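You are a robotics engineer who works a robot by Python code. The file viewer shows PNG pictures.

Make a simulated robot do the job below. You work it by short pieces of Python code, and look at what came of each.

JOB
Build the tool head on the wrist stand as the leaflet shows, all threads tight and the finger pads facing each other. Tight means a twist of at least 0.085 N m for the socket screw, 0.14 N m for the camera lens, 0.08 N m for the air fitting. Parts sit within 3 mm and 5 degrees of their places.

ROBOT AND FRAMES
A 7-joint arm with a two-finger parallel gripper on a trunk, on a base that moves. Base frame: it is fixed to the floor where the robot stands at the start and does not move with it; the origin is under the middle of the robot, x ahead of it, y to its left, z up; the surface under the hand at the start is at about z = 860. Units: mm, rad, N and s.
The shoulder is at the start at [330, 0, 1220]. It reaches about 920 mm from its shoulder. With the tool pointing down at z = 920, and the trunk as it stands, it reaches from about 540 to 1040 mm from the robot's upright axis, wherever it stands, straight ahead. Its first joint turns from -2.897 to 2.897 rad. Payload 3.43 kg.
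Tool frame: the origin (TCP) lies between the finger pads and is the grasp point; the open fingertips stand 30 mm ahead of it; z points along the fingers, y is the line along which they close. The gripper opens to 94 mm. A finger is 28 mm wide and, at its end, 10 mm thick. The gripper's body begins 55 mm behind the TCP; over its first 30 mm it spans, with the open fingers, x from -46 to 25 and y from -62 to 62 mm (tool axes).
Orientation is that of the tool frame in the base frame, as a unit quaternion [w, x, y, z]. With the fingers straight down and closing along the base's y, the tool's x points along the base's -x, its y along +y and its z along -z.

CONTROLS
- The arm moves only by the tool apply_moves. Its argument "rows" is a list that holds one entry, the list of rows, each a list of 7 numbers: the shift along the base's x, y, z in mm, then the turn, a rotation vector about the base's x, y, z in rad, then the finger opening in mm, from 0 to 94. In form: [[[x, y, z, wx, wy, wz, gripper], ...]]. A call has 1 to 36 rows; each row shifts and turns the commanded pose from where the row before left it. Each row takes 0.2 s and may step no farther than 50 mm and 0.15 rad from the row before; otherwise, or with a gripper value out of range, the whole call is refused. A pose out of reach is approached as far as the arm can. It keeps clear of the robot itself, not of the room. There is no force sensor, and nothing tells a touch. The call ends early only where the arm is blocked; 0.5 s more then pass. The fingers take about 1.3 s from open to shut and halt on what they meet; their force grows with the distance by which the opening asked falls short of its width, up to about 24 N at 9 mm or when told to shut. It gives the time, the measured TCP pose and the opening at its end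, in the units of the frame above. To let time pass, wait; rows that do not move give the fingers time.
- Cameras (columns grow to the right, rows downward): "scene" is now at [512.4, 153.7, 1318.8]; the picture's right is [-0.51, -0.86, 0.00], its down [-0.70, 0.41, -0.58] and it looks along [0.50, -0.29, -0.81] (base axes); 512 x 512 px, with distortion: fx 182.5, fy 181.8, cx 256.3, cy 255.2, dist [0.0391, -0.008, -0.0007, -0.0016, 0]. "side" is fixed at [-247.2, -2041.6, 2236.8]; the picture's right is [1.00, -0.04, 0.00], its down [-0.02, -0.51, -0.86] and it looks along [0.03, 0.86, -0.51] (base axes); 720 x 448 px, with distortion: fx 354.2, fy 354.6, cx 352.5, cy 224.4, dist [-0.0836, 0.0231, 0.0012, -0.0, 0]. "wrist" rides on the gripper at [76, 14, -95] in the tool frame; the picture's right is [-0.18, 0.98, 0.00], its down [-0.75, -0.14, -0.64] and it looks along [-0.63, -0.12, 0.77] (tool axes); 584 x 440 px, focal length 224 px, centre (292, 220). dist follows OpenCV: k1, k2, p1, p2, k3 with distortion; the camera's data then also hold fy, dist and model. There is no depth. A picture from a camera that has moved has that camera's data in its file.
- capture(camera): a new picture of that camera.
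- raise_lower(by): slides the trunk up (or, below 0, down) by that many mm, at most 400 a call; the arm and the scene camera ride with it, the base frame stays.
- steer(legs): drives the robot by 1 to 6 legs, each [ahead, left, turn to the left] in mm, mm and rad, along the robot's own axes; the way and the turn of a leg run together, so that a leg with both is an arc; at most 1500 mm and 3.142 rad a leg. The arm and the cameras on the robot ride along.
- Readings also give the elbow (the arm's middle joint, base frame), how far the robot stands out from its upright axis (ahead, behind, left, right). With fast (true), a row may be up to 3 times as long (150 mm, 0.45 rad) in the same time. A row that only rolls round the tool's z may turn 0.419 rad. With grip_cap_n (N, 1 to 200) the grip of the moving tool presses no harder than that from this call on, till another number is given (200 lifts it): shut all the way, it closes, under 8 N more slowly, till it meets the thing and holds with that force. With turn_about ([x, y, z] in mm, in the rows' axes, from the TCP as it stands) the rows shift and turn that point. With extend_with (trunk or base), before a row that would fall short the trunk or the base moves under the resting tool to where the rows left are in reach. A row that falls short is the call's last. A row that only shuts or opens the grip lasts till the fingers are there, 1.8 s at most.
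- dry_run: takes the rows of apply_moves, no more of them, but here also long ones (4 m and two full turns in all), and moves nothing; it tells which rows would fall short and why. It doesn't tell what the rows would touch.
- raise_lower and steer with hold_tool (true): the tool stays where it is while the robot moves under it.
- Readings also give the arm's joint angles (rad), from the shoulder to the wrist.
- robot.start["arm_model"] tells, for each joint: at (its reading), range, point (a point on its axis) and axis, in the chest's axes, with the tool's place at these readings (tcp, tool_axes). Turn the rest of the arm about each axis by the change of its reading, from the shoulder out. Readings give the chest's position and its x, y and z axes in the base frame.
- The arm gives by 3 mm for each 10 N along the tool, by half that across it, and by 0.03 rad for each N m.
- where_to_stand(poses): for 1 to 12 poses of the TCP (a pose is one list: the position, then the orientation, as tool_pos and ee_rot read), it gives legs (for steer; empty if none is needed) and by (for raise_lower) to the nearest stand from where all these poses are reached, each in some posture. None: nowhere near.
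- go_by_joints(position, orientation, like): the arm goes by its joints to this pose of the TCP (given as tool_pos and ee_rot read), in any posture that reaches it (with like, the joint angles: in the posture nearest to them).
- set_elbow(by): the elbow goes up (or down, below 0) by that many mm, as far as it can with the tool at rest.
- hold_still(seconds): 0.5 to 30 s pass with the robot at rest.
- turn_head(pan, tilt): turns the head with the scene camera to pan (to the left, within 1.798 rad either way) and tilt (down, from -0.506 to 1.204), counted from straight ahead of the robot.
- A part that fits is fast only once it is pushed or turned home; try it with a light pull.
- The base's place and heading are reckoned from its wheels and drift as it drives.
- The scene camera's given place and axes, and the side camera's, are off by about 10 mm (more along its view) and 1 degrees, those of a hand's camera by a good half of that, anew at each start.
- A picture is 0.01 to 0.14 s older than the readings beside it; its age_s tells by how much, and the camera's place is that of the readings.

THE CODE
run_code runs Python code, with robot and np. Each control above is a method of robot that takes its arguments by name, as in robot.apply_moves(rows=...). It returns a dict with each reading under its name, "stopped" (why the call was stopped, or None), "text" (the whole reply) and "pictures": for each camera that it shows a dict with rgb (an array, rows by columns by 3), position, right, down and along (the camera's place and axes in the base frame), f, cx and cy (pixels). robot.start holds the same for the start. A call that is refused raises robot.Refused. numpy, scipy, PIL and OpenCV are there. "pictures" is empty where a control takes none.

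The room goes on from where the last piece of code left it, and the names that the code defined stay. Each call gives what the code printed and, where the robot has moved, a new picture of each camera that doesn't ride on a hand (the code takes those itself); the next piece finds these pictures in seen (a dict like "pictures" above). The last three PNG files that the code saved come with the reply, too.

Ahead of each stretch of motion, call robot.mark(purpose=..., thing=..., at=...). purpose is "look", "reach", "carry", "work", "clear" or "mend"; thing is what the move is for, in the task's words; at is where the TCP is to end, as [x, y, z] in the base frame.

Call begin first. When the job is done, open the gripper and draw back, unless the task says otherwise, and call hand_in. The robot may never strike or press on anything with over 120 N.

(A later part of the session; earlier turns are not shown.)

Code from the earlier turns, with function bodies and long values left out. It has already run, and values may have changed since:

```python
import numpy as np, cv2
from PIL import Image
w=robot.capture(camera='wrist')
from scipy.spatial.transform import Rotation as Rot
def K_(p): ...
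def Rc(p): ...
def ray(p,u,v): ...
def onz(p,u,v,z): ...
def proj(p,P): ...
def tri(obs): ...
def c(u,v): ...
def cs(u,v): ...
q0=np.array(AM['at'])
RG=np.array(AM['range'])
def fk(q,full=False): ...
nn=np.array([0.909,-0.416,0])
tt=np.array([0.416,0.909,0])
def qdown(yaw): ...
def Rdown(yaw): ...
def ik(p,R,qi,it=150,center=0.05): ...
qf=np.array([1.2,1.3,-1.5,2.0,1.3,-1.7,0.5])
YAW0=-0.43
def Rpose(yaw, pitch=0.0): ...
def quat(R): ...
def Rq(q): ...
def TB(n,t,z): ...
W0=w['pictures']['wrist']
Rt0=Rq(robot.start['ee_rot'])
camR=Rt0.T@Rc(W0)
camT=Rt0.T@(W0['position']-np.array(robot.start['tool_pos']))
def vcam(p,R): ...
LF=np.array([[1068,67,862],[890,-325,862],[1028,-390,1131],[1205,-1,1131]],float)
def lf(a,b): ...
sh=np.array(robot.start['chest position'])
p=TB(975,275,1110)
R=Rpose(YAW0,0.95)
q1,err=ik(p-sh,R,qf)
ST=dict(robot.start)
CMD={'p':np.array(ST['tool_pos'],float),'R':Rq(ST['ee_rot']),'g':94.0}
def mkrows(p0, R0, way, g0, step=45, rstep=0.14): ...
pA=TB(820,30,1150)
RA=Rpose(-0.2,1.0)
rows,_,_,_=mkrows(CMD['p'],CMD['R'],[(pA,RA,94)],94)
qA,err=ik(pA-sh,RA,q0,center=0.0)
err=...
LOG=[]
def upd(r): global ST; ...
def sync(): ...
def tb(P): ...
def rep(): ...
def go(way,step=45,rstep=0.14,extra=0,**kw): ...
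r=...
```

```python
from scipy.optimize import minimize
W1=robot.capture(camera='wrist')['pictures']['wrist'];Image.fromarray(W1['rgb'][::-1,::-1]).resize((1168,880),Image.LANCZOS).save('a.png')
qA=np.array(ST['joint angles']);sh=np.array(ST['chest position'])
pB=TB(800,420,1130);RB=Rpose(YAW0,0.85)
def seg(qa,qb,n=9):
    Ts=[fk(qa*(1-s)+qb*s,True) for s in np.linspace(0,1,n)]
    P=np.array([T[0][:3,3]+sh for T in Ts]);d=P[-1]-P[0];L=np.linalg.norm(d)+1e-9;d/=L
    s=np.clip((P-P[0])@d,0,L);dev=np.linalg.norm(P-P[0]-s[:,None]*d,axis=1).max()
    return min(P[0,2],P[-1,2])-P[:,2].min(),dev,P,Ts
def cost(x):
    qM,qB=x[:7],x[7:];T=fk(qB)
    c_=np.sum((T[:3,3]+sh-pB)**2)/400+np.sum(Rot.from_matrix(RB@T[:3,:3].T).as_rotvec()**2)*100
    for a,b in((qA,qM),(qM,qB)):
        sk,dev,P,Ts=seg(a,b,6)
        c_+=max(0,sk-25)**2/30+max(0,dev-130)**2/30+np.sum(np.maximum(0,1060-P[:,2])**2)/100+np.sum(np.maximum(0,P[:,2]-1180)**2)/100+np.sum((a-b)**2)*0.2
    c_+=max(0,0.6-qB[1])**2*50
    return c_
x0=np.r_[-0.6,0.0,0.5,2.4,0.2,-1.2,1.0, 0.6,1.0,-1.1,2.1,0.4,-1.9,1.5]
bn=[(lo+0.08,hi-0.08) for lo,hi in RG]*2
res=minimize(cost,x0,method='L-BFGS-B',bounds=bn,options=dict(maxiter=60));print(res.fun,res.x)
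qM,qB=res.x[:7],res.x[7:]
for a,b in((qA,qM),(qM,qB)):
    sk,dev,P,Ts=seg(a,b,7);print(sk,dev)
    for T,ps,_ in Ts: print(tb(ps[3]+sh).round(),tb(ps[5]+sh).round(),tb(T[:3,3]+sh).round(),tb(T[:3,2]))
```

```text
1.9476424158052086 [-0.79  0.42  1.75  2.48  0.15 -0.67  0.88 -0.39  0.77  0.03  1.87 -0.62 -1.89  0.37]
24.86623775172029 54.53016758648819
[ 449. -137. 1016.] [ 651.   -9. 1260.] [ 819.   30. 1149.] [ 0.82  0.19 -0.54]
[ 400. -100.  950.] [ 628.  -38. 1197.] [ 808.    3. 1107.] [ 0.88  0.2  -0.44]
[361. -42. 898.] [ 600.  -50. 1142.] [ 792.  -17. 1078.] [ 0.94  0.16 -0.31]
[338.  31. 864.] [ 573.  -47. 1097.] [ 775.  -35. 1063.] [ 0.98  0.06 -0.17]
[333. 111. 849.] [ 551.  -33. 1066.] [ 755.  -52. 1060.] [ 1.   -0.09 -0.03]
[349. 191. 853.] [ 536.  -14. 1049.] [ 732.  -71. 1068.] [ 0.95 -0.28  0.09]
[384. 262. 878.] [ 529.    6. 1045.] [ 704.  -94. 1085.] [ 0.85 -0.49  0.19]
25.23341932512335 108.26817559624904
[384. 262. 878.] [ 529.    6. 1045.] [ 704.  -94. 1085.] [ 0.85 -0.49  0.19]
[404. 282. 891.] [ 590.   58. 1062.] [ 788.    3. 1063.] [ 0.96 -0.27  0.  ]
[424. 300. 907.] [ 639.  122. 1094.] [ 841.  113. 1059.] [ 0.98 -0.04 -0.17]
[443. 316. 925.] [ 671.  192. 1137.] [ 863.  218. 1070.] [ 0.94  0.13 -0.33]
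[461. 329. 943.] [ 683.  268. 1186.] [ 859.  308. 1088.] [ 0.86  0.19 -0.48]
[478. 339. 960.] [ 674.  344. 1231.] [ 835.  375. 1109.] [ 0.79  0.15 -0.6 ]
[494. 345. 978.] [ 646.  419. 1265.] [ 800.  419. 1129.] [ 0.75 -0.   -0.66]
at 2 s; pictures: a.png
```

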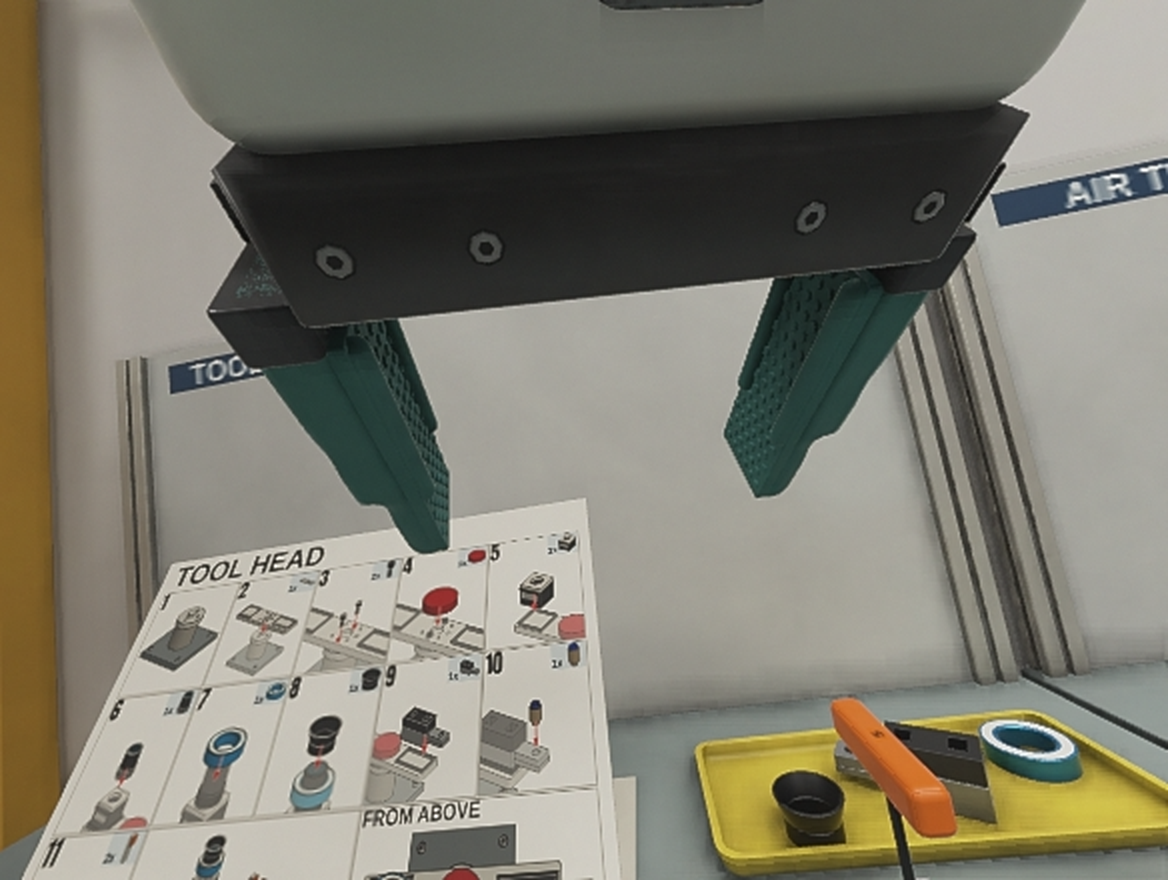

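```python
pB=TB(790,400,1110);RB=Rpose(YAW0,0.85)
def cost2(x): return cost(x)+max(0,x[9]+1.0)**2*50+max(0,1.0-x[8])**2*50
best=None
for x0 in (np.r_[-0.5,0.1,0.8,2.45,0.2,-0.8,1.0, 0.5,1.1,-1.1,2.1,0.4,-1.9,1.5],np.r_[0.0,0.0,0.0,2.45,0.2,-0.8,1.0, 0.5,1.1,-1.1,2.1,0.4,-1.9,1.5]):
    res=minimize(cost2,x0,method='L-BFGS-B',bounds=bn,options=dict(maxiter=80));print(res.fun,res.x)
    if best is None or res.fun<best.fun: best=res
qM,qB=best.x[:7],best.x[7:]
for a,b in((qA,qM),(qM,qB)):
    sk,dev,P,Ts=seg(a,b,7);print(sk,dev)
    for T,ps,_ in Ts: print(tb(ps[3]+sh).round(),tb(ps[5]+sh).round(),tb(T[:3,3]+sh).round(),tb(T[:3,2]),tb(T[:3,3]+sh+T[:3,:3]@camT).round())
```

```text
4.875610100473445 [-0.45 -0.02  1.69  2.49  0.63 -0.9   0.86  0.62  0.97 -1.25  2.14  0.17 -1.93  1.22]
4.458373533390379 [-0.36 -0.61  0.59  2.49 -0.62 -0.18  1.    0.7   1.24 -1.44  2.18  0.45 -1.93  1.52]
26.274694626046994 90.19890053108666
[ 449. -137. 1016.] [ 651.   -9. 1260.] [ 819.   30. 1149.] [ 0.82  0.19 -0.54] [ 698.   17. 1136.]
[ 392. -143.  992.] [ 630.  -21. 1204.] [ 813.    0. 1114.] [ 0.89  0.1  -0.44] [ 694.    2. 1087.]
[ 337. -136.  969.] [ 601.  -24. 1151.] [ 795.  -13. 1085.] [ 0.94  0.05 -0.32] [ 680.   -3. 1044.]
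[ 286. -118.  948.] [ 568.  -16. 1105.] [ 768.   -5. 1066.] [ 0.98  0.05 -0.19] [ 660.    7. 1010.]
[242. -89. 929.] [ 534.    3. 1069.] [ 737.   22. 1058.] [ 0.99  0.09 -0.05] [637.  33. 988.]
[207. -52. 912.] [ 503.   33. 1044.] [ 704.   66. 1065.] [0.98 0.16 0.1 ] [615.  72. 981.]
[183. -10. 897.] [ 477.   68. 1032.] [ 668.  121. 1085.] [0.93 0.26 0.26] [593. 121. 988.]
26.61305638153567 115.86542542255128
[183. -10. 897.] [ 477.   68. 1032.] [ 668.  121. 1085.] [0.93 0.26 0.26] [593. 121. 988.]
[243.  86. 854.] [ 522.  148. 1027.] [ 721.  186. 1058.] [0.97 0.19 0.15] [627. 226. 991.]
[334. 157. 848.] [ 573.  224. 1074.] [ 765.  293. 1089.] [0.94 0.34 0.07] [ 654.  330. 1052.]
[438. 190. 877.] [ 607.  286. 1152.] [ 777.  401. 1153.] [0.83 0.56 0.01] [ 657.  410. 1130.]
[535. 183. 934.] [ 617.  336. 1224.] [ 762.  476. 1187.] [ 0.71  0.68 -0.18] [ 642.  459. 1173.]
[ 609.  142. 1012.] [ 618.  376. 1257.] [ 761.  486. 1159.] [ 0.7   0.54 -0.48] [ 640.  466. 1158.]
[ 649.   79. 1104.] [ 639.  391. 1240.] [ 794.  400. 1106.] [ 0.76  0.04 -0.65] [ 672.  410. 1110.]
at 2 s; pictures: none, as the robot has not moved
```

```python
qM=np.array([-0.45,-0.02,1.69,2.49,0.63,-0.9,0.86]);qB=np.array([0.62,0.97,-1.25,2.14,0.17,-1.93,1.22])
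for a,b in((qA,qM),(qM,qB)):
    sk,dev,P,Ts=seg(a,b,9);print(sk,dev)
    for T,ps,_ in Ts: print(tb(ps[3]+sh).round(),tb(ps[5]+sh).round(),tb(T[:3,3]+sh).round(),tb(T[:3,2]),tb(T[:3,3]+sh+T[:3,:3]@camT).round())
```

```text
27.179595846326038 52.631237521997676
[ 449. -137. 1016.] [ 651.   -9. 1260.] [ 819.   30. 1149.] [ 0.82  0.19 -0.54] [ 698.   17. 1136.]
[ 404. -128.  980.] [ 631.  -45. 1223.] [ 803.   -7. 1118.] [ 0.84  0.18 -0.51] [ 681.   -6. 1104.]
[ 365. -110.  948.] [ 605.  -73. 1188.] [ 784.  -39. 1093.] [ 0.87  0.17 -0.46] [ 664.  -22. 1077.]
[332. -82. 920.] [ 578.  -93. 1156.] [ 764.  -66. 1075.] [ 0.91  0.13 -0.4 ] [ 647.  -33. 1058.]
[308. -47. 896.] [ 550. -107. 1129.] [ 744.  -90. 1064.] [ 0.94  0.08 -0.32] [ 633.  -41. 1045.]
[295.  -8. 876.] [ 524. -114. 1106.] [ 724. -112. 1060.] [ 0.97  0.01 -0.23] [ 621.  -49. 1039.]
[293.  32. 862.] [ 501. -117. 1088.] [ 704. -134. 1062.] [ 0.99 -0.08 -0.12] [ 612.  -56. 1041.]
[302.  70. 852.] [ 481. -117. 1074.] [ 682. -157. 1072.] [ 0.98 -0.19 -0.01] [ 603.  -66. 1049.]
[321. 105. 848.] [ 465. -116. 1066.] [ 658. -181. 1087.] [ 0.94 -0.32  0.1 ] [ 594.  -79. 1063.]
28.510614239369943 104.54011129904424
[321. 105. 848.] [ 465. -116. 1066.] [ 658. -181. 1087.] [ 0.94 -0.32  0.1 ] [ 594.  -79. 1063.]
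[359. 143. 851.] [ 537.  -62. 1057.] [ 741.  -81. 1058.] [ 1.   -0.09  0.  ] [ 654.    5. 1054.]
[403. 173. 863.] [ 602.    1. 1079.] [ 805.   32. 1071.] [ 0.99  0.15 -0.04] [ 699.   95. 1076.]
[449. 191. 882.] [ 652.   68. 1126.] [ 841.  144. 1111.] [ 0.93  0.37 -0.07] [ 725.  181. 1117.]
[493. 198. 906.] [ 679.  137. 1184.] [ 850.  246. 1156.] [ 0.84  0.53 -0.14] [ 729.  260. 1160.]
[533. 193. 934.] [ 683.  207. 1238.] [ 839.  329. 1185.] [ 0.76  0.6  -0.26] [ 717.  328. 1188.]
[567. 177. 962.] [ 672.  276. 1270.] [ 820.  388. 1185.] [ 0.73  0.55 -0.42] [ 698.  380. 1188.]
[595. 150. 991.] [ 654.  338. 1267.] [ 805.  415. 1153.] [ 0.74  0.37 -0.56] [ 683.  409. 1157.]
[ 614.  113. 1019.] [ 640.  381. 1225.] [ 800.  400. 1098.] [ 0.78  0.09 -0.62] [ 678.  405. 1098.]
at 2 s; pictures: none, as the robot has not moved
```

```python
try:
    for qq in (qM,qB):
        T=fk(qq)
        r=upd(robot.go_by_joints(position=(T[:3,3]+sh).tolist(),orientation=quat(T[:3,:3]),like=qq.tolist()));sync();rep();print(tb(ST['elbow']))
        if r['stopped']: break
except robot.Refused as e: print('refused',e)
print(r['text'])
```

```text
refused it found no way there; nothing moved
clock: 2.1
tool_pos: [757.7, -315.4, 1149.0]
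ee_rot: [0.478, 0.088, 0.873, -0.047]
opening: 93.8
joint angles: [-1.532, -0.944, 2.049, 2.365, 0.782, -1.473, 0.51]
elbow: [353.3, -314.1, 1016.9]
joints allow a turn about the tool's z of: [2.793, -3.665]
trunk travel left (down, up): [-415.0, 195.0]
robot x, y, heading: [3.5, 0.9, 0.001]
stands out: [801.0, 450.0, 290.0, 393.0]
chest position: [330.1, 0.4, 1218.8]
chest axes: [[1.0, 0.0, -0.0001], [0.0, 1.0, 0.0001], [0.0001, -0.0001, 1.0]]
head pan, tilt: [-0.531, 0.949]
at 2 s; pictures: scene, side
```

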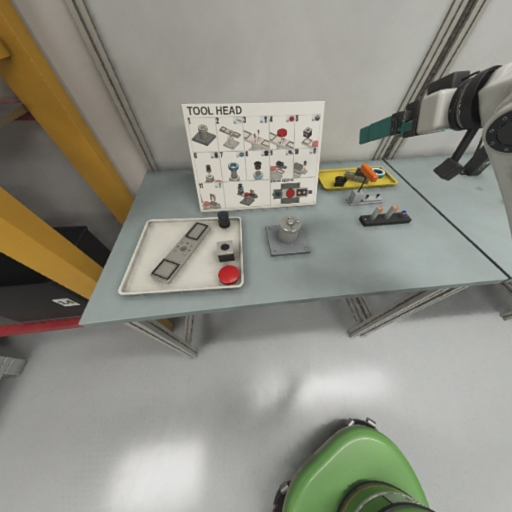

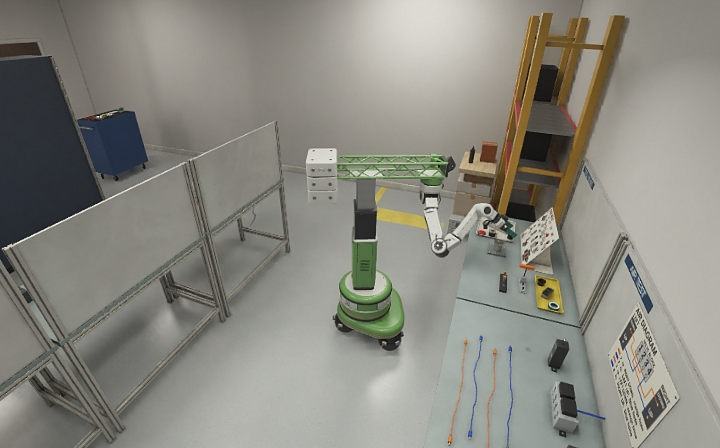

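```python
cands=[]
for q2t,q4m in [(0.25,2.3),(0.4,2.3),(0.2,2.15)]:
    def cost3(x):
        qM,qB=x[:7],x[7:];T=fk(qB)
        c_=np.sum((T[:3,3]+sh-pB)**2)/400+np.sum(Rot.from_matrix(RB@T[:3,:3].T).as_rotvec()**2)*100
        for a,b in((qA,qM),(qM,qB)):
            sk,dev,P,Ts=seg(a,b,6)
            c_+=max(0,sk-10)**2/30+max(0,dev-100)**2/30+np.sum(np.maximum(0,1040-P[:,2])**2)/100+np.sum(np.maximum(0,P[:,2]-1200)**2)/100+np.sum((a-b)**2)*0.2
        return c_+max(0,x[9]+0.8)**2*50+max(0,0.9-x[8])**2*50+(x[1]-q2t)**2*100
    bn2=[(lo+0.15,hi-0.15) for lo,hi in RG]*2;bn2[3]=(0.3,q4m)
    res=minimize(cost3,np.r_[-0.8,q2t,1.3,2.1,0.2,-0.8,1.0, 0.5,1.1,-1.1,2.1,0.4,-1.8,1.5],method='L-BFGS-B',bounds=bn2,options=dict(maxiter=80));print(res.fun,res.x)
    cands.append(res.x)
    for a,b in((qA,res.x[:7]),(res.x[:7],res.x[7:])):
        sk,dev,P,Ts=seg(a,b,5);print(sk,dev)
        for T,ps,_ in Ts: print(tb(ps[3]+sh).round(),tb(ps[5]+sh).round(),tb(T[:3,3]+sh).round(),tb(T[:3,2]),tb(T[:3,3]+sh+T[:3,:3]@camT).round())
```

```text
7.7512181109980185 [-1.07  0.22  1.74  2.3   0.41 -0.52  0.7   0.54  0.83 -1.1   2.11 -0.01 -1.86  1.03]
10.47726911301993 13.952282322924058
[ 449. -137. 1016.] [ 651.   -9. 1260.] [ 819.   30. 1149.] [ 0.82  0.19 -0.54] [ 698.   17. 1136.]
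[397. -81. 933.] [ 641.  -33. 1168.] [ 820.   25. 1089.] [ 0.88  0.28 -0.39] [ 700.   29. 1064.]
[358.   3. 876.] [ 623.  -26. 1089.] [ 817.   29. 1052.] [ 0.95  0.27 -0.18] [ 702.   57. 1018.]
[338. 105. 850.] [ 609.    5. 1031.] [ 811.   34. 1039.] [0.99 0.14 0.04] [ 709.   91. 1002.]
[342. 211. 856.] [ 605.   51. 1001.] [ 803.   35. 1049.] [ 0.97 -0.08  0.24] [ 721.  119. 1016.]
0.0 96.7114449690693
[342. 211. 856.] [ 605.   51. 1001.] [ 803.   35. 1049.] [ 0.97 -0.08  0.24] [ 721.  119. 1016.]
[398. 260. 881.] [ 663.  161. 1069.] [ 857.  222. 1093.] [0.95 0.3  0.12] [ 745.  268. 1074.]
[474. 268. 916.] [ 684.  246. 1180.] [ 853.  363. 1177.] [ 0.82  0.57 -0.02] [ 732.  370. 1157.]
[544. 227. 952.] [ 664.  321. 1253.] [ 822.  435. 1190.] [ 0.77  0.56 -0.31] [ 701.  423. 1174.]
[586. 140. 981.] [ 642.  375. 1216.] [ 809.  402. 1100.] [ 0.82  0.13 -0.56] [ 687.  404. 1092.]
8.50983520912917 [-1.14  0.38  1.77  2.3   0.46 -0.42  0.6   0.39  0.74 -0.92  2.06 -0.15 -1.86  0.89]
10.862575846856089 22.584024749360857
[ 449. -137. 1016.] [ 651.   -9. 1260.] [ 819.   30. 1149.] [ 0.82  0.19 -0.54] [ 698.   17. 1136.]
[398. -68. 924.] [ 642.  -27. 1159.] [ 822.   39. 1085.] [ 0.87  0.32 -0.36] [ 702.   40. 1059.]
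[357.  32. 866.] [ 625.  -10. 1073.] [ 819.   55. 1049.] [ 0.94  0.31 -0.12] [ 705.   81. 1012.]
[335. 150. 848.] [ 611.   37. 1012.] [ 812.   68. 1039.] [0.98 0.15 0.13] [712. 126. 999.]
[337. 269. 872.] [608.  99. 987.] [ 802.   72. 1050.] [ 0.94 -0.13  0.31] [ 723.  161. 1019.]
0.0 100.53192402131363
[337. 269. 872.] [608.  99. 987.] [ 802.   72. 1050.] [ 0.94 -0.13  0.31] [ 723.  161. 1019.]
[400. 296. 896.] [ 667.  185. 1074.] [ 859.  240. 1117.] [0.94 0.27 0.21] [ 750.  289. 1089.]
[468. 290. 923.] [ 686.  256. 1180.] [ 858.  368. 1185.] [0.84 0.54 0.03] [ 739.  378. 1155.]
[528. 250. 946.] [ 668.  325. 1244.] [ 832.  431. 1182.] [ 0.8   0.52 -0.3 ] [ 711.  422. 1161.]
[566. 178. 961.] [ 641.  384. 1215.] [ 811.  405. 1102.] [ 0.83  0.1  -0.55] [ 689.  410. 1092.]
8.052711889833393 [-1.12  0.17  1.67  2.15  0.12 -0.2   0.77  0.54  0.83 -1.1   2.11 -0.01 -1.86  1.03]
9.721765176702775 33.62805086464572
[ 449. -137. 1016.] [ 651.   -9. 1260.] [ 819.   30. 1149.] [ 0.82  0.19 -0.54] [ 698.   17. 1136.]
[401. -82. 936.] [ 649.  -32. 1165.] [ 835.   18. 1096.] [ 0.91  0.24 -0.34] [ 717.   26. 1064.]
[362.  -2. 879.] [ 638.  -23. 1078.] [ 838.   15. 1057.] [ 0.98  0.18 -0.1 ] [ 730.   50. 1012.]
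[340.  95. 851.] [ 628.   16. 1012.] [ 831.   24. 1040.] [0.99 0.04 0.13] [740.  86. 986.]
[339. 197. 853.] [628.  74. 977.] [ 817.   43. 1049.] [ 0.92 -0.15  0.35] [750. 128. 992.]
0.0 99.6316080472789
[339. 197. 853.] [628.  74. 977.] [ 817.   43. 1049.] [ 0.92 -0.15  0.35] [750. 128. 992.]
[389. 254. 876.] [ 672.  189. 1047.] [ 871.  227. 1079.] [0.97 0.19 0.16] [ 767.  285. 1048.]
[465. 268. 911.] [ 689.  271. 1164.] [ 867.  371. 1167.] [0.87 0.49 0.02] [ 749.  389. 1140.]
[539. 229. 948.] [ 666.  333. 1243.] [ 831.  442. 1189.] [ 0.8   0.53 -0.27] [ 710.  435. 1167.]
[586. 140. 981.] [ 642.  376. 1216.] [ 809.  402. 1100.] [ 0.82  0.13 -0.56] [ 687.  404. 1092.]
at 2 s; pictures: none, as the robot has not moved
```

```python
def gj(qq):
    T=fk(qq)
    r=upd(robot.go_by_joints(position=(T[:3,3]+np.array(ST['chest position'])).tolist(),orientation=quat(T[:3,:3]),like=list(map(float,qq))));sync();rep();print(tb(ST['elbow']));return r
try:
    r=gj(cands[0][:7])
    if not r['stopped'] and np.abs(np.array(ST['joint angles'])-cands[0][:7]).max()<0.2: r=gj(cands[0][7:])
except robot.Refused as e: print('refused',e)
print(r['text'])
```

```text
refused it found no way there; nothing moved
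clock: 2.1
tool_pos: [757.7, -315.4, 1149.0]
ee_rot: [0.478, 0.088, 0.873, -0.047]
opening: 93.8
joint angles: [-1.532, -0.944, 2.049, 2.365, 0.782, -1.473, 0.51]
elbow: [353.3, -314.1, 1016.9]
joints allow a turn about the tool's z of: [2.793, -3.665]
trunk travel left (down, up): [-415.0, 195.0]
robot x, y, heading: [3.5, 0.9, 0.001]
stands out: [801.0, 450.0, 290.0, 393.0]
chest position: [330.1, 0.4, 1218.8]
chest axes: [[1.0, 0.0, -0.0001], [0.0, 1.0, 0.0001], [0.0001, -0.0001, 1.0]]
head pan, tilt: [-0.531, 0.949]
at 2 s; pictures: scene, side
```

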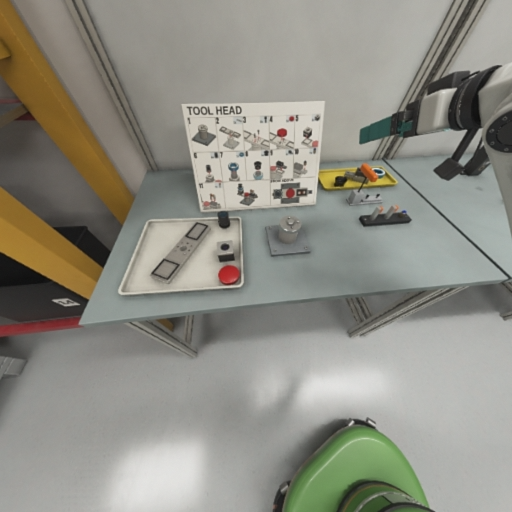

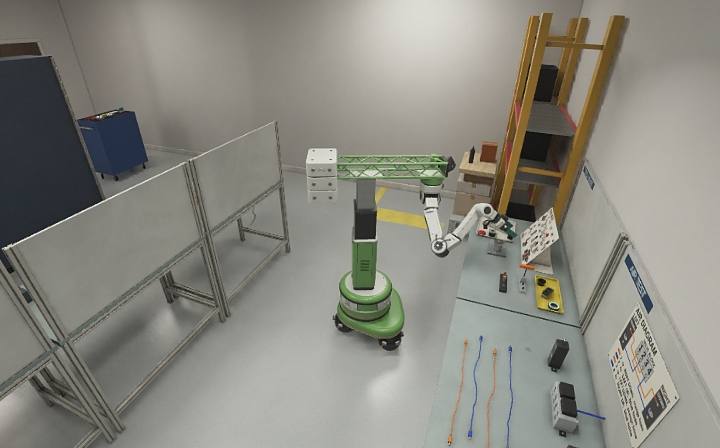

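```python
def dry(way,step=300,rstep=0.5):
    rows,_,_,_=mkrows(CMD['p'],CMD['R'],way,CMD['g'],step,rstep)
    r=robot.dry_run(rows=[rows]);print(len(rows),r['text']);return r
L1=(TB(975,275,1110),Rpose(YAW0,0.95),94);L2=(TB(950,275,1060),Rpose(YAW0,0.8),94);L3=(TB(900,275,1010),Rpose(YAW0,0.65),94)
dry([L1,L2,L3])
dry([L1,L2,L3,(TB(790,212,1050),Rpose(YAW0),94)])
dry([L1,L2,L3,(TB(790,212,1050),Rpose(YAW0),94),(TB(772,543,960),Rpose(YAW0-0.7),94),(TB(772,543,890),Rpose(YAW0-0.7),94)])
T=fk(cands[0][:7]);dry([(T[:3,3]+sh,T[:3,:3],94)])
```

```text
3 every row is in reach
5 would fall short: row 5 (row 5: joint 2, 6 at its end (1 is at the shoulder); short by 33.0 mm and 0.157 rad; another posture of the arm reaches the last pose; with extend_with the robot looks for a place from which the rows are in reach)
8 would fall short: row 5, 6, 7, 8 (row 5: joint 2, 6 at its end (1 is at the shoulder); short by 33.0 mm and 0.157 rad; another posture of the arm reaches the last pose; with extend_with the robot looks for a place from which the rows are in reach)
4 every row is in reach
at 2 s; pictures: scene, side
```

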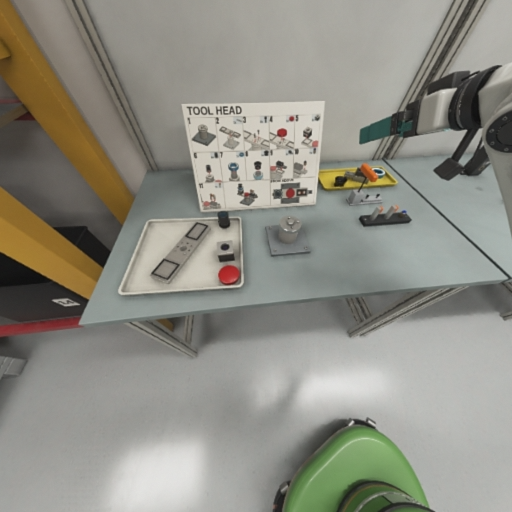

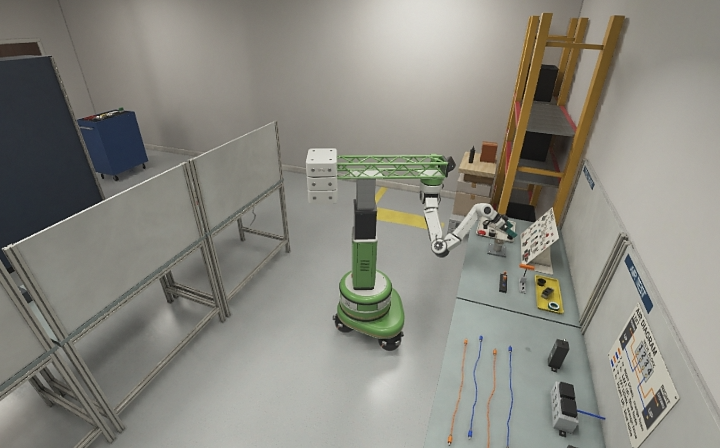

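```python
tries=[]
for (n,t,z,pi,qi) in [(800,300,1100,0.85,[0.8,1.0,-1.2,2.1,0.4,-1.8,1.3]),(780,200,1060,1.0,[0.3,0.5,-0.4,2.2,0.1,-1.7,0.5]),(800,100,1060,1.3,[0.3,0.4,-0.3,2.2,0.1,-1.3,0.3]),(760,137,1080,1.6,[0.3,0.15,0.1,2.3,0.0,-0.9,0.0])]:
    qq,err=ik(TB(n,t,z)-sh,Rpose(YAW0,pi),qi,center=0);print(qq,round(err,2),seg(qA,qq)[:2]);tries.append(qq)
for qq in tries:
    try:
        r=gj(qq);print(r['text']);break
    except robot.Refused as e: print('refused',e)
```

```text
[ 0.88  1.02 -1.32  2.29  0.32 -1.99  1.23] 0.0 (np.float64(275.36210070390393), np.float64(316.35371277934945))
[ 0.44  0.32 -0.46  2.39 -0.28 -1.76  0.31] 0.0 (np.float64(231.39890010746785), np.float64(276.83513161246697))
[ 0.52  0.14 -0.19  2.42 -0.09 -1.26  0.08] 0.0 (np.float64(201.95339135429344), np.float64(233.91002755641267))
[ 0.16 -0.08  0.03  2.46 -0.34 -0.81  0.23] 0.0 (np.float64(163.04985886403392), np.float64(196.7083590789434))
refused it found no way there; nothing moved
refused it found no way there; nothing moved
refused it found no way there; nothing moved
refused it found no way there; nothing moved
at 2 s; pictures: scene, side
```

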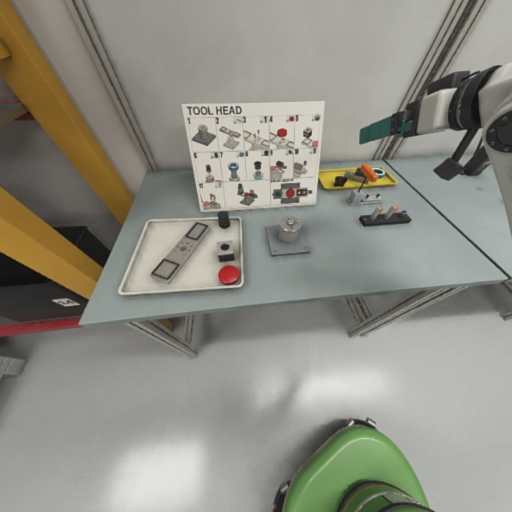

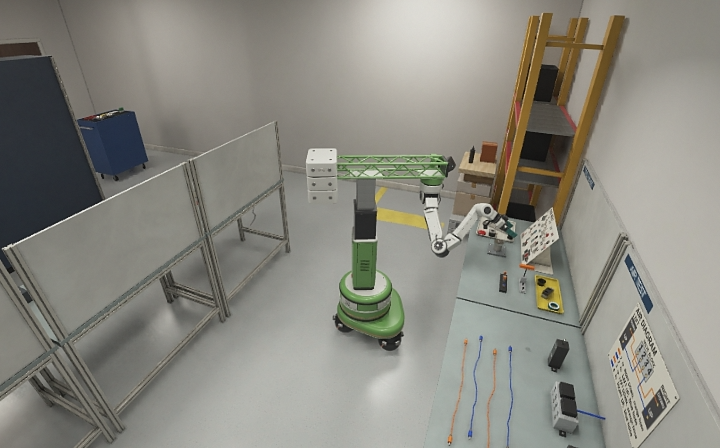

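```python
qM=cands[0][:7];qB=cands[0][7:]
for s in (0.9,0.75,0.6,0.45,0.3):
    try:
        r=gj(qA*(1-s)+qM*s);print(s,qA*(1-s)+qM*s,r['text']);break
    except robot.Refused as e: print(s,'refused',e)
```

```text
0.9 refused it found no way there; nothing moved
0.75 refused it found no way there; nothing moved
0.6 refused it found no way there; nothing moved
0.45 refused it found no way there; nothing moved
t 3.8 tcp [ 756.  -316.9 1078.5] err [0. 0. 0.] rerr(mrad) [0. 0. 0.] open 93.8 q [-1.2  -0.99  1.55  2.33  0.57 -0.84  0.97] stopped None
[ 354.9  -169.16 1011.3 ]
0.3 [-1.39 -0.59  1.95  2.35  0.67 -1.19  0.57] clock: 3.8
tool_pos: [756.0, -316.9, 1078.5]
ee_rot: [0.563, 0.222, 0.791, 0.088]
opening: 93.8
joint angles: [-1.199, -0.986, 1.552, 2.334, 0.572, -0.843, 0.967]
elbow: [252.4, -301.6, 1011.3]
trunk travel left (down, up): [-415.0, 195.0]
robot x, y, heading: [3.5, 0.9, 0.001]
stands out: [802.0, 450.0, 290.0, 380.0]
chest position: [330.4, 0.5, 1218.3]
chest axes: [[1.0, 0.0, -0.0001], [0.0, 1.0, 0.0001], [0.0001, -0.0001, 1.0]]
head pan, tilt: [-0.531, 0.951]
at 4 s; pictures: scene, side
```

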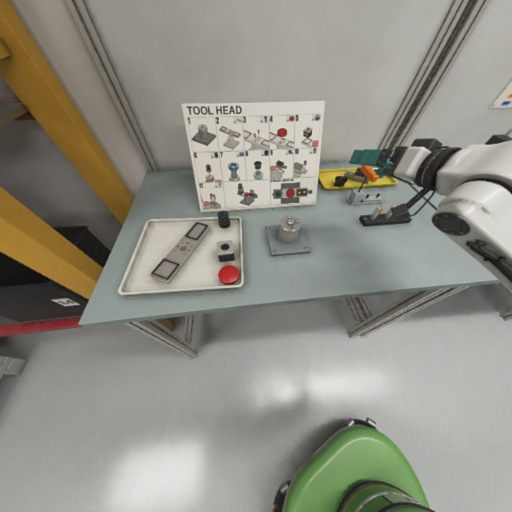

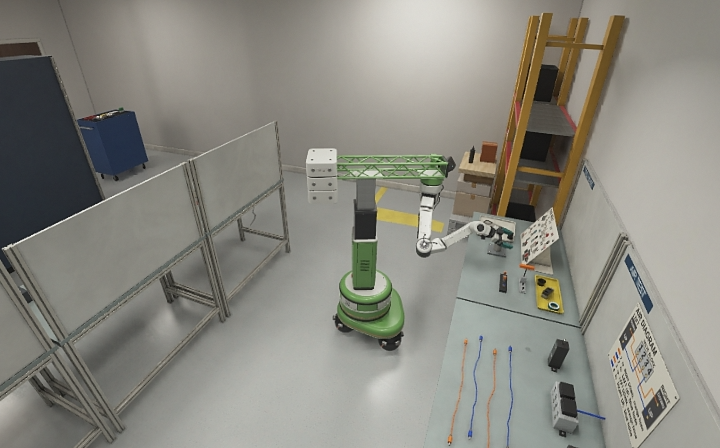

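```python
qA=np.array(ST['joint angles'])
def fam(p,R,seeds):
    out=[]
    for qi in seeds:
        qq,err=ik(p,R,qi,center=0,it=40)
        if err<1: out.append(qq)
    return out
seeds=[[0.9,0.5,-0.7,2.1,0.2,-1.3,0.8],[1.2,0.8,-1.2,2.1,0.4,-1.3,1.0],[1.3,1.1,-1.6,2.1,0.7,-1.3,1.2],[1.3,1.4,-1.9,2.1,0.9,-1.2,1.4]]
sh_old=sh.copy();sh=np.array(ST['chest position'])+[0,0,190]
for (n,t,z,pi) in [(780,137,1060,1.0),(760,250,1060,1.0),(780,50,1060,1.3),(780,137,1080,1.5),(700,137,1050,0.9),(700,300,1050,0.9)]:
    print((n,t,z,pi))
    for qq in fam(TB(n,t,z)-sh,Rpose(YAW0,pi),seeds):
        sk,dev,P,Ts=seg(qA,qq);print('   ',qq,round(sk),round(dev))
```

```text
(780, 137, 1060, 1.0)
    [ 1.13 -0.13 -0.84  2.17 -0.18 -1.09  0.08] 121 203
    [ 2.21  0.32 -2.19  2.16 -0.23 -1.09  0.56] 110 178
    [ 1.79  0.84 -2.18  2.16 -0.27 -1.13  1.24] 64 249
    [ 1.61  1.14 -2.29  2.15 -0.27 -1.16  1.64] 50 353
(760, 250, 1060, 1.0)
    [ 0.92 -0.13 -0.97  2.1  -0.52 -1.1   0.42] 133 251
    [ 1.84  0.29 -2.16  2.11 -0.48 -1.24  0.85] 127 227
    [ 1.43  0.81 -2.17  2.14 -0.34 -1.42  1.44] 78 218
    [ 1.25  1.11 -2.28  2.16 -0.23 -1.48  1.8 ] 64 317
(780, 50, 1060, 1.3)
    [ 1.23 -0.21 -0.6   2.16  0.25 -0.73 -0.36] 108 180
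    [ 2.6   0.41 -2.36  2.05 -0.28 -0.53  0.58] 87 161
    [ 2.26  0.67 -2.26  1.99 -0.62 -0.57  1.21] 68 175
    [ 2.01  0.96 -2.3   1.96 -0.8  -0.73  1.71] 60 248
(780, 137, 1080, 1.5)
    [ 1.03 -0.29 -0.65  2.08 -0.13 -0.34 -0.05] 120 203
    [ 2.64  0.35 -2.53  1.93 -1.02 -0.39  1.22] 118 197
    [ 2.12  0.61 -2.3   1.92 -1.11 -0.67  1.61] 97 153
    [ 1.73  0.96 -2.35  1.93 -1.02 -1.06  1.93] 95 258
(700, 137, 1050, 0.9)
    [ 1.13 -0.35 -0.77  2.36 -0.19 -1.19 -0.1 ] 103 177
    [ 2.36  0.54 -2.49  2.34 -0.27 -1.2   0.76] 65 182
    [ 1.95  0.89 -2.41  2.34 -0.29 -1.24  1.26] 41 280
    [ 1.7   1.17 -2.46  2.34 -0.3  -1.27  1.66] 25 374
(700, 300, 1050, 0.9)
    [ 0.83 -0.22 -1.04  2.15 -0.65 -1.23  0.5 ] 131 258
    [ 1.72  0.33 -2.27  2.17 -0.52 -1.47  1.  ] 116 217
    [ 1.27  0.79 -2.22  2.21 -0.3  -1.64  1.53] 71 211
    [ 1.08  1.09 -2.31  2.25 -0.13 -1.68  1.89] 55 306
at 4 s; pictures: none, as the robot has not moved
```

```python
def marg(q): return np.minimum(q-RG[:,0],RG[:,1]-q)[:6].min()
def evalstand(ns,ts,zs,h,tgs,verbose=True):
    s_=TB(ns,ts,zs);Rb=Rot.from_rotvec([0,0,h]).as_matrix();out=[]
    for n,p in tgs.items():
        q,err=ik(Rb.T@(TB(*p)-s_),Rdown(YAW0-h),[-2.0,-0.95,1.5,2.0,1.0,-1.8,1.0],it=60)
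        out.append((n,round(marg(q),2),round(err)))
        if verbose: print('  ',n,q,round(err,1),round(marg(q),2),tb(Rb@fk(q,True)[1][3]+s_).round())
    return out
T1={'plate':(772,543,885),'stand':(784,212,955),'standhi':(784,212,1140),'camhi':(784,292,1110),'red':(660,403,890),'cam':(743,412,895),'lens':(861,415,910),'key':(947,-75,985),'keyhi':(947,-75,1060),'screw':(950,-165,895)}
T2={'ring':(1112,-245,890),'hood':(1059,-65,890),'camhi':(784,292,1120),'grip':(784,130,1080),'fit':(784,85,1030),'fing':(833,-130,910),'fitp':(833,-220,890)}
for st in [(410,100,1408,0.25),(390,100,1390,0.2),(440,60,1408,0.3)]:
    print(st,'axis',np.array(st[:2])-330*np.array([np.cos(st[3]+0.43),np.sin(st[3]+0.43)]));evalstand(*st,T1)
for st in [(520,-120,1408,0.25),(520,-120,1390,0.1)]:
    print(st,'axis',np.array(st[:2])-330*np.array([np.cos(st[3]+0.43),np.sin(st[3]+0.43)]));evalstand(*st,T2)
```

```text
(410, 100, 1408, 0.25) axis [ 153.4 -107.5]
   plate [-2.79 -0.87  1.66  1.19  0.88 -1.39  1.54] 0.0 0.08 [ 668.  226. 1171.]
   stand [-1.58 -0.81  1.24  2.08  0.76 -1.7   1.28] 0.0 0.31 [ 603.  -78. 1144.]
   standhi [-1.71 -1.07  1.62  2.37  1.24 -1.95  1.54] 0.0 0.05 [ 675.  -95. 1233.]
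   camhi [-1.93 -1.03  1.6   2.24  1.15 -1.91  1.63] 0.0 0.1 [ 704.  -29. 1220.]
   red [-2.13 -0.66  1.21  1.91  0.61 -1.63  1.73] 0.0 0.38 [ 625.   63. 1106.]
   cam [-2.24 -0.71  1.42  1.72  0.7  -1.59  1.56] 0.0 0.42 [ 650.   84. 1123.]
   lens [-2.41 -0.82  1.68  1.37  0.82 -1.52  1.3 ] 0.0 0.33 [ 686.  124. 1159.]
   key [-1.5  -0.89  1.78  1.48  0.87 -1.68  0.4 ] 0.0 0.27 [ 607. -119. 1180.]
   keyhi [-1.48 -0.98  1.83  1.61  0.97 -1.81  0.48] 0.0 0.17 [ 614. -140. 1209.]
   screw [-1.58 -0.88  1.84  1.02  0.85 -1.41  0.1 ] 0.0 0.28 [ 622. -103. 1179.]
(390, 100, 1390, 0.2) axis [123.35 -94.42]
   plate [-2.83 -0.9   1.69  1.17  0.91 -1.42  1.51] 0.0 0.03 [ 657.  228. 1164.]
   stand [-1.68 -0.84  1.32  2.06  0.82 -1.72  1.27] 0.0 0.28 [ 598.  -75. 1135.]
   standhi [-1.8  -1.1   1.7   2.31  1.29 -1.97  1.52] 0.0 0.03 [ 666.  -89. 1226.]
   camhi [-2.01 -1.06  1.67  2.19  1.19 -1.93  1.6 ] 0.0 0.08 [ 693.  -24. 1212.]
   red [-2.2  -0.7   1.26  1.92  0.66 -1.65  1.71] 0.0 0.36 [ 620.   63. 1099.]
   cam [-2.31 -0.75  1.47  1.71  0.74 -1.61  1.54] 0.0 0.4 [ 642.   85. 1116.]
   lens [-2.48 -0.86  1.72  1.34  0.85 -1.53  1.27] 0.0 0.29 [ 675.  129. 1153.]
   key [-1.62 -0.92  1.85  1.42  0.88 -1.69  0.39] 0.0 0.23 [ 606. -113. 1174.]
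   keyhi [-1.6  -1.01  1.89  1.54  0.98 -1.82  0.46] 0.0 0.14 [ 614. -132. 1203.]
   screw [-1.7  -0.92  1.89  0.94  0.87 -1.42  0.08] 0.0 0.23 [ 622.  -96. 1175.]
(440, 60, 1408, 0.3) axis [ 194.09 -160.07]
   plate [-2.86 -0.91  1.66  1.11  0.93 -1.36  1.6 ] 6.4 0.0 [ 688.  221. 1182.]
   stand [-1.62 -0.81  1.19  2.13  0.75 -1.71  1.42] 0.0 0.3 [ 646. -101. 1143.]
   standhi [-1.76 -1.07  1.6   2.42  1.25 -1.96  1.7 ] 0.0 0.05 [ 723. -108. 1233.]
   camhi [-1.99 -1.03  1.59  2.26  1.15 -1.91  1.76] 0.0 0.09 [ 746.  -36. 1219.]
   red [-2.25 -0.65  1.28  1.86  0.61 -1.63  1.82] 0.0 0.37 [ 657.   62. 1105.]
   cam [-2.33 -0.71  1.45  1.69  0.71 -1.58  1.66] 0.0 0.43 [ 681.   76. 1125.]
   lens [-2.45 -0.82  1.68  1.37  0.82 -1.51  1.4 ] 0.0 0.33 [ 713.  109. 1159.]
   key [-1.38 -0.87  1.66  1.67  0.87 -1.7   0.55] 0.0 0.29 [ 617. -166. 1171.]
   keyhi [-1.37 -0.97  1.73  1.79  1.   -1.82  0.63] 0.0 0.18 [ 628. -188. 1203.]
   screw [-1.39 -0.81  1.72  1.29  0.8  -1.48  0.24] 0.0 0.35 [ 612. -153. 1155.]
(520, -120, 1408, 0.25) axis [ 263.4 -327.5]
   ring [-1.85 -0.88  1.84  0.97  0.86 -1.38  0.33] 0.0 0.27 [ 780. -259. 1181.]
   hood [-1.9  -0.78  1.68  1.35  0.78 -1.49  0.78] 0.0 0.37 [ 763. -229. 1147.]
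   camhi [-2.61 -1.06  1.73  2.    1.15 -1.9   2.04] 0.0 0.09 [ 837.  -35. 1233.]
   grip [-2.08 -0.99  1.41  2.39  1.05 -1.89  1.97] 0.0 0.12 [ 818. -201. 1200.]
   fit [-1.87 -0.92  1.21  2.4   0.88 -1.83  1.83] 0.0 0.16 [ 777. -252. 1173.]
   fing [-1.   -0.76  0.92  2.18  0.58 -1.64  0.97] 0.0 0.37 [ 575. -354. 1123.]
   fitp [-0.76 -0.74  0.94  2.09  0.58 -1.59  0.66] 0.0 0.41 [ 520. -355. 1119.]
(520, -120, 1390, 0.1) axis [ 235.27 -286.83]
   ring [-1.97 -0.89  1.85  1.04  0.85 -1.43  0.35] 0.0 0.26 [ 776. -267. 1164.]
   hood [-2.03 -0.8   1.68  1.41  0.79 -1.53  0.8 ] 0.0 0.35 [ 764. -236. 1134.]
   camhi [-2.77 -1.09  1.75  2.01  1.19 -1.92  2.06] 0.0 0.06 [ 843.  -32. 1226.]
   grip [-2.24 -1.02  1.46  2.42  1.11 -1.91  2.  ] 0.0 0.1 [ 825. -198. 1191.]
   fit [-2.03 -0.94  1.26  2.43  0.93 -1.86  1.86] 0.0 0.13 [ 785. -250. 1163.]
   fing [-1.17 -0.78  0.94  2.23  0.61 -1.68  0.99] 0.0 0.33 [ 580. -359. 1111.]
   fitp [-0.92 -0.76  0.97  2.14  0.6  -1.63  0.68] 0.0 0.38 [ 522. -361. 1106.]
at 4 s; pictures: none, as the robot has not moved
```

```python
def leg_to(xy,h):
    x,y,h0=ST['robot x, y, heading'];d=np.array(xy[:2])-[x,y];c_,s_=np.cos(h0),np.sin(h0);d=np.array([c_*d[0]+s_*d[1],-s_*d[0]+c_*d[1]]);th=h-h0
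    if abs(th)<1e-3: return [float(d[0]),float(d[1]),0.0]
    V=np.array([[np.sin(th),np.cos(th)-1],[1-np.cos(th),np.sin(th)]])/th
    a=np.linalg.solve(V,d);return [float(a[0]),float(a[1]),float(th)]
robot.mark(purpose='look',thing='leaflet',at=L1[0].tolist())
r=upd(robot.raise_lower(by=190));sync();rep()
lg=leg_to(TB(164,-110,0),0.3);print(lg)
r=upd(robot.steer(legs=[lg]));sync();rep();print(r['text']);print(tb(ST['tool_pos']),tb(ST['chest position']))
dry([L1,L2,L3,(TB(790,212,1140),Rpose(YAW0),94),(TB(772,543,960),Rpose(YAW0-0.7),94),(TB(772,543,890),Rpose(YAW0-0.7),94)])
```

```text
t 6.7 tcp [ 755.7 -318.2 1269.3] err [0. 0. 0.] rerr(mrad) [0. 0. 0.] open 93.8 q [-1.2  -0.99  1.55  2.33  0.57 -0.84  0.96] stopped None
[73.60589752466934, -182.84839461971342, 0.299]
t 8.6 tcp [ 915.4 -243.8 1269.7] err [0. 0. 0.] rerr(mrad) [0. 0. 0.] open 93.8 q [-1.2  -0.99  1.55  2.33  0.57 -0.84  0.96] stopped None
clock: 8.6
tool_pos: [915.4, -243.8, 1269.7]
ee_rot: [0.543, 0.099, 0.816, 0.173]
opening: 93.8
joint angles: [-1.199, -0.986, 1.552, 2.332, 0.572, -0.843, 0.965]
elbow: [429.5, -377.2, 1203.3]
trunk travel left (down, up): [-605.0, 5.0]
robot x, y, heading: [102.0, -167.1, 0.303]
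stands out: [802.0, 450.0, 298.0, 380.0]
chest position: [413.4, -68.1, 1409.2]
chest axes: [[0.9537, 0.3006, -0.0001], [-0.3006, 0.9537, -0.0001], [0.0001, 0.0001, 1.0]]
head pan, tilt: [-0.531, 0.951]
[ 933.52  159.19 1269.7 ] [ 404.11  110.07 1409.2 ]
9 every row is in reach
at 9 s; pictures: scene, side
```

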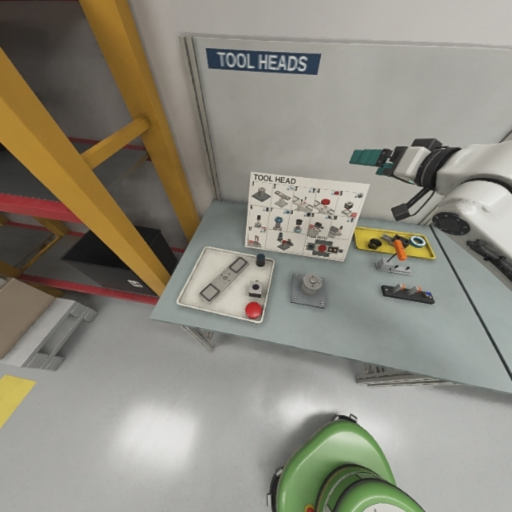

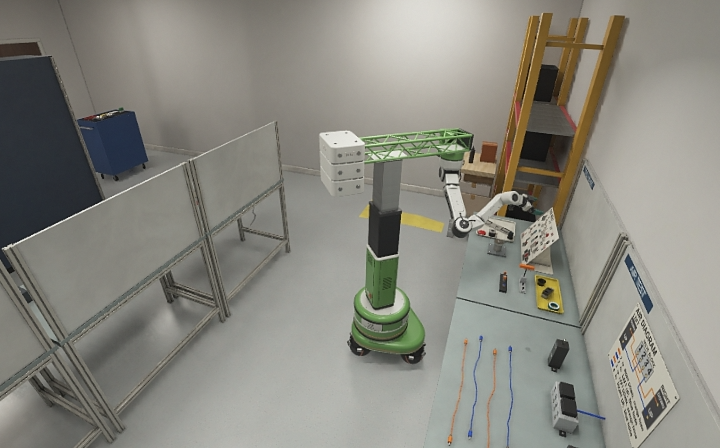

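```python
import pickle
SH={}
def shot(name,n=4,cam='wrist'):
    robot.capture(camera=cam)
    ims=[];r=None
    for i in range(n):
        r=robot.capture(camera=cam);ims.append(r['pictures'][cam]['rgb'].astype(np.float32))
    p=dict(r['pictures'][cam]);p['rgb']=np.mean(ims,0)
    if cam=='wrist':
        # tool pose from the camera's own (finer) data
        p['tR']=Rq(ST['ee_rot']);p['tp']=np.array(ST['tool_pos'],float);p['open']=ST['opening'];p['q']=np.array(ST['joint angles'])
    SH[name]=p;return p
def u8(a): return np.clip(a,0,255).astype(np.uint8)
def save(a,fn='a.png',k=1):
    im=Image.fromarray(u8(a))
    if k!=1: im=im.resize((int(im.width*k),int(im.height*k)),Image.LANCZOS)
    im.save(fn)
def rect(p,O,ex,ey,wd,ht,s):
    # view of a plane: O top-left, ex right, ey down, s px per mm
    xs,ys=np.meshgrid((np.arange(int(wd*s))+.5)/s,(np.arange(int(ht*s))+.5)/s)
    P=O+xs.reshape(-1,1)*ex+ys.reshape(-1,1)*ey
    uv=proj(p,P).astype(np.float32).reshape(xs.shape+(2,))
    return cv2.remap(np.asarray(p['rgb'],np.float32),uv[...,0],uv[...,1],cv2.INTER_CUBIC)
go([L1]);a=shot('L1')
go([L3]);b=shot('L3')
ex=(LF[2]-LF[3]);Wd=np.linalg.norm(ex);ex/=Wd;ey=LF[0]-LF[3];Ht=np.linalg.norm(ey);ey/=Ht
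save(rect(a,LF[3]-10*ex,ex,ey,Wd+20,Ht*0.72,3.5),'a.png');save(rect(b,LF[3]-10*ex+ey*Ht*0.38,ex,ey,Wd+20,Ht*0.68,3.5),'b.png')
save(b['rgb'][::-1,::-1],'c.png',2)
```

```text
t 10.0 tcp [ 999.7 -156.4 1108.4] err [-0.97 -0.78 -1.6 ] rerr(mrad) [-2.9  -2.3   2.54] open 93.8 q [-1.81 -0.78  1.51  1.89 -0.1  -1.41  1.22] stopped None
t 11.7 tcp [ 933.3 -123.6 1009.9] err [ 0.8   0.82 -0.1 ] rerr(mrad) [ 2.8  -2.52  3.72] open 93.8 q [-1.71 -0.64  1.4   1.92  0.04 -1.5   1.18] stopped None
at 12 s; pictures: scene, side, a.png, b.png, c.png
```

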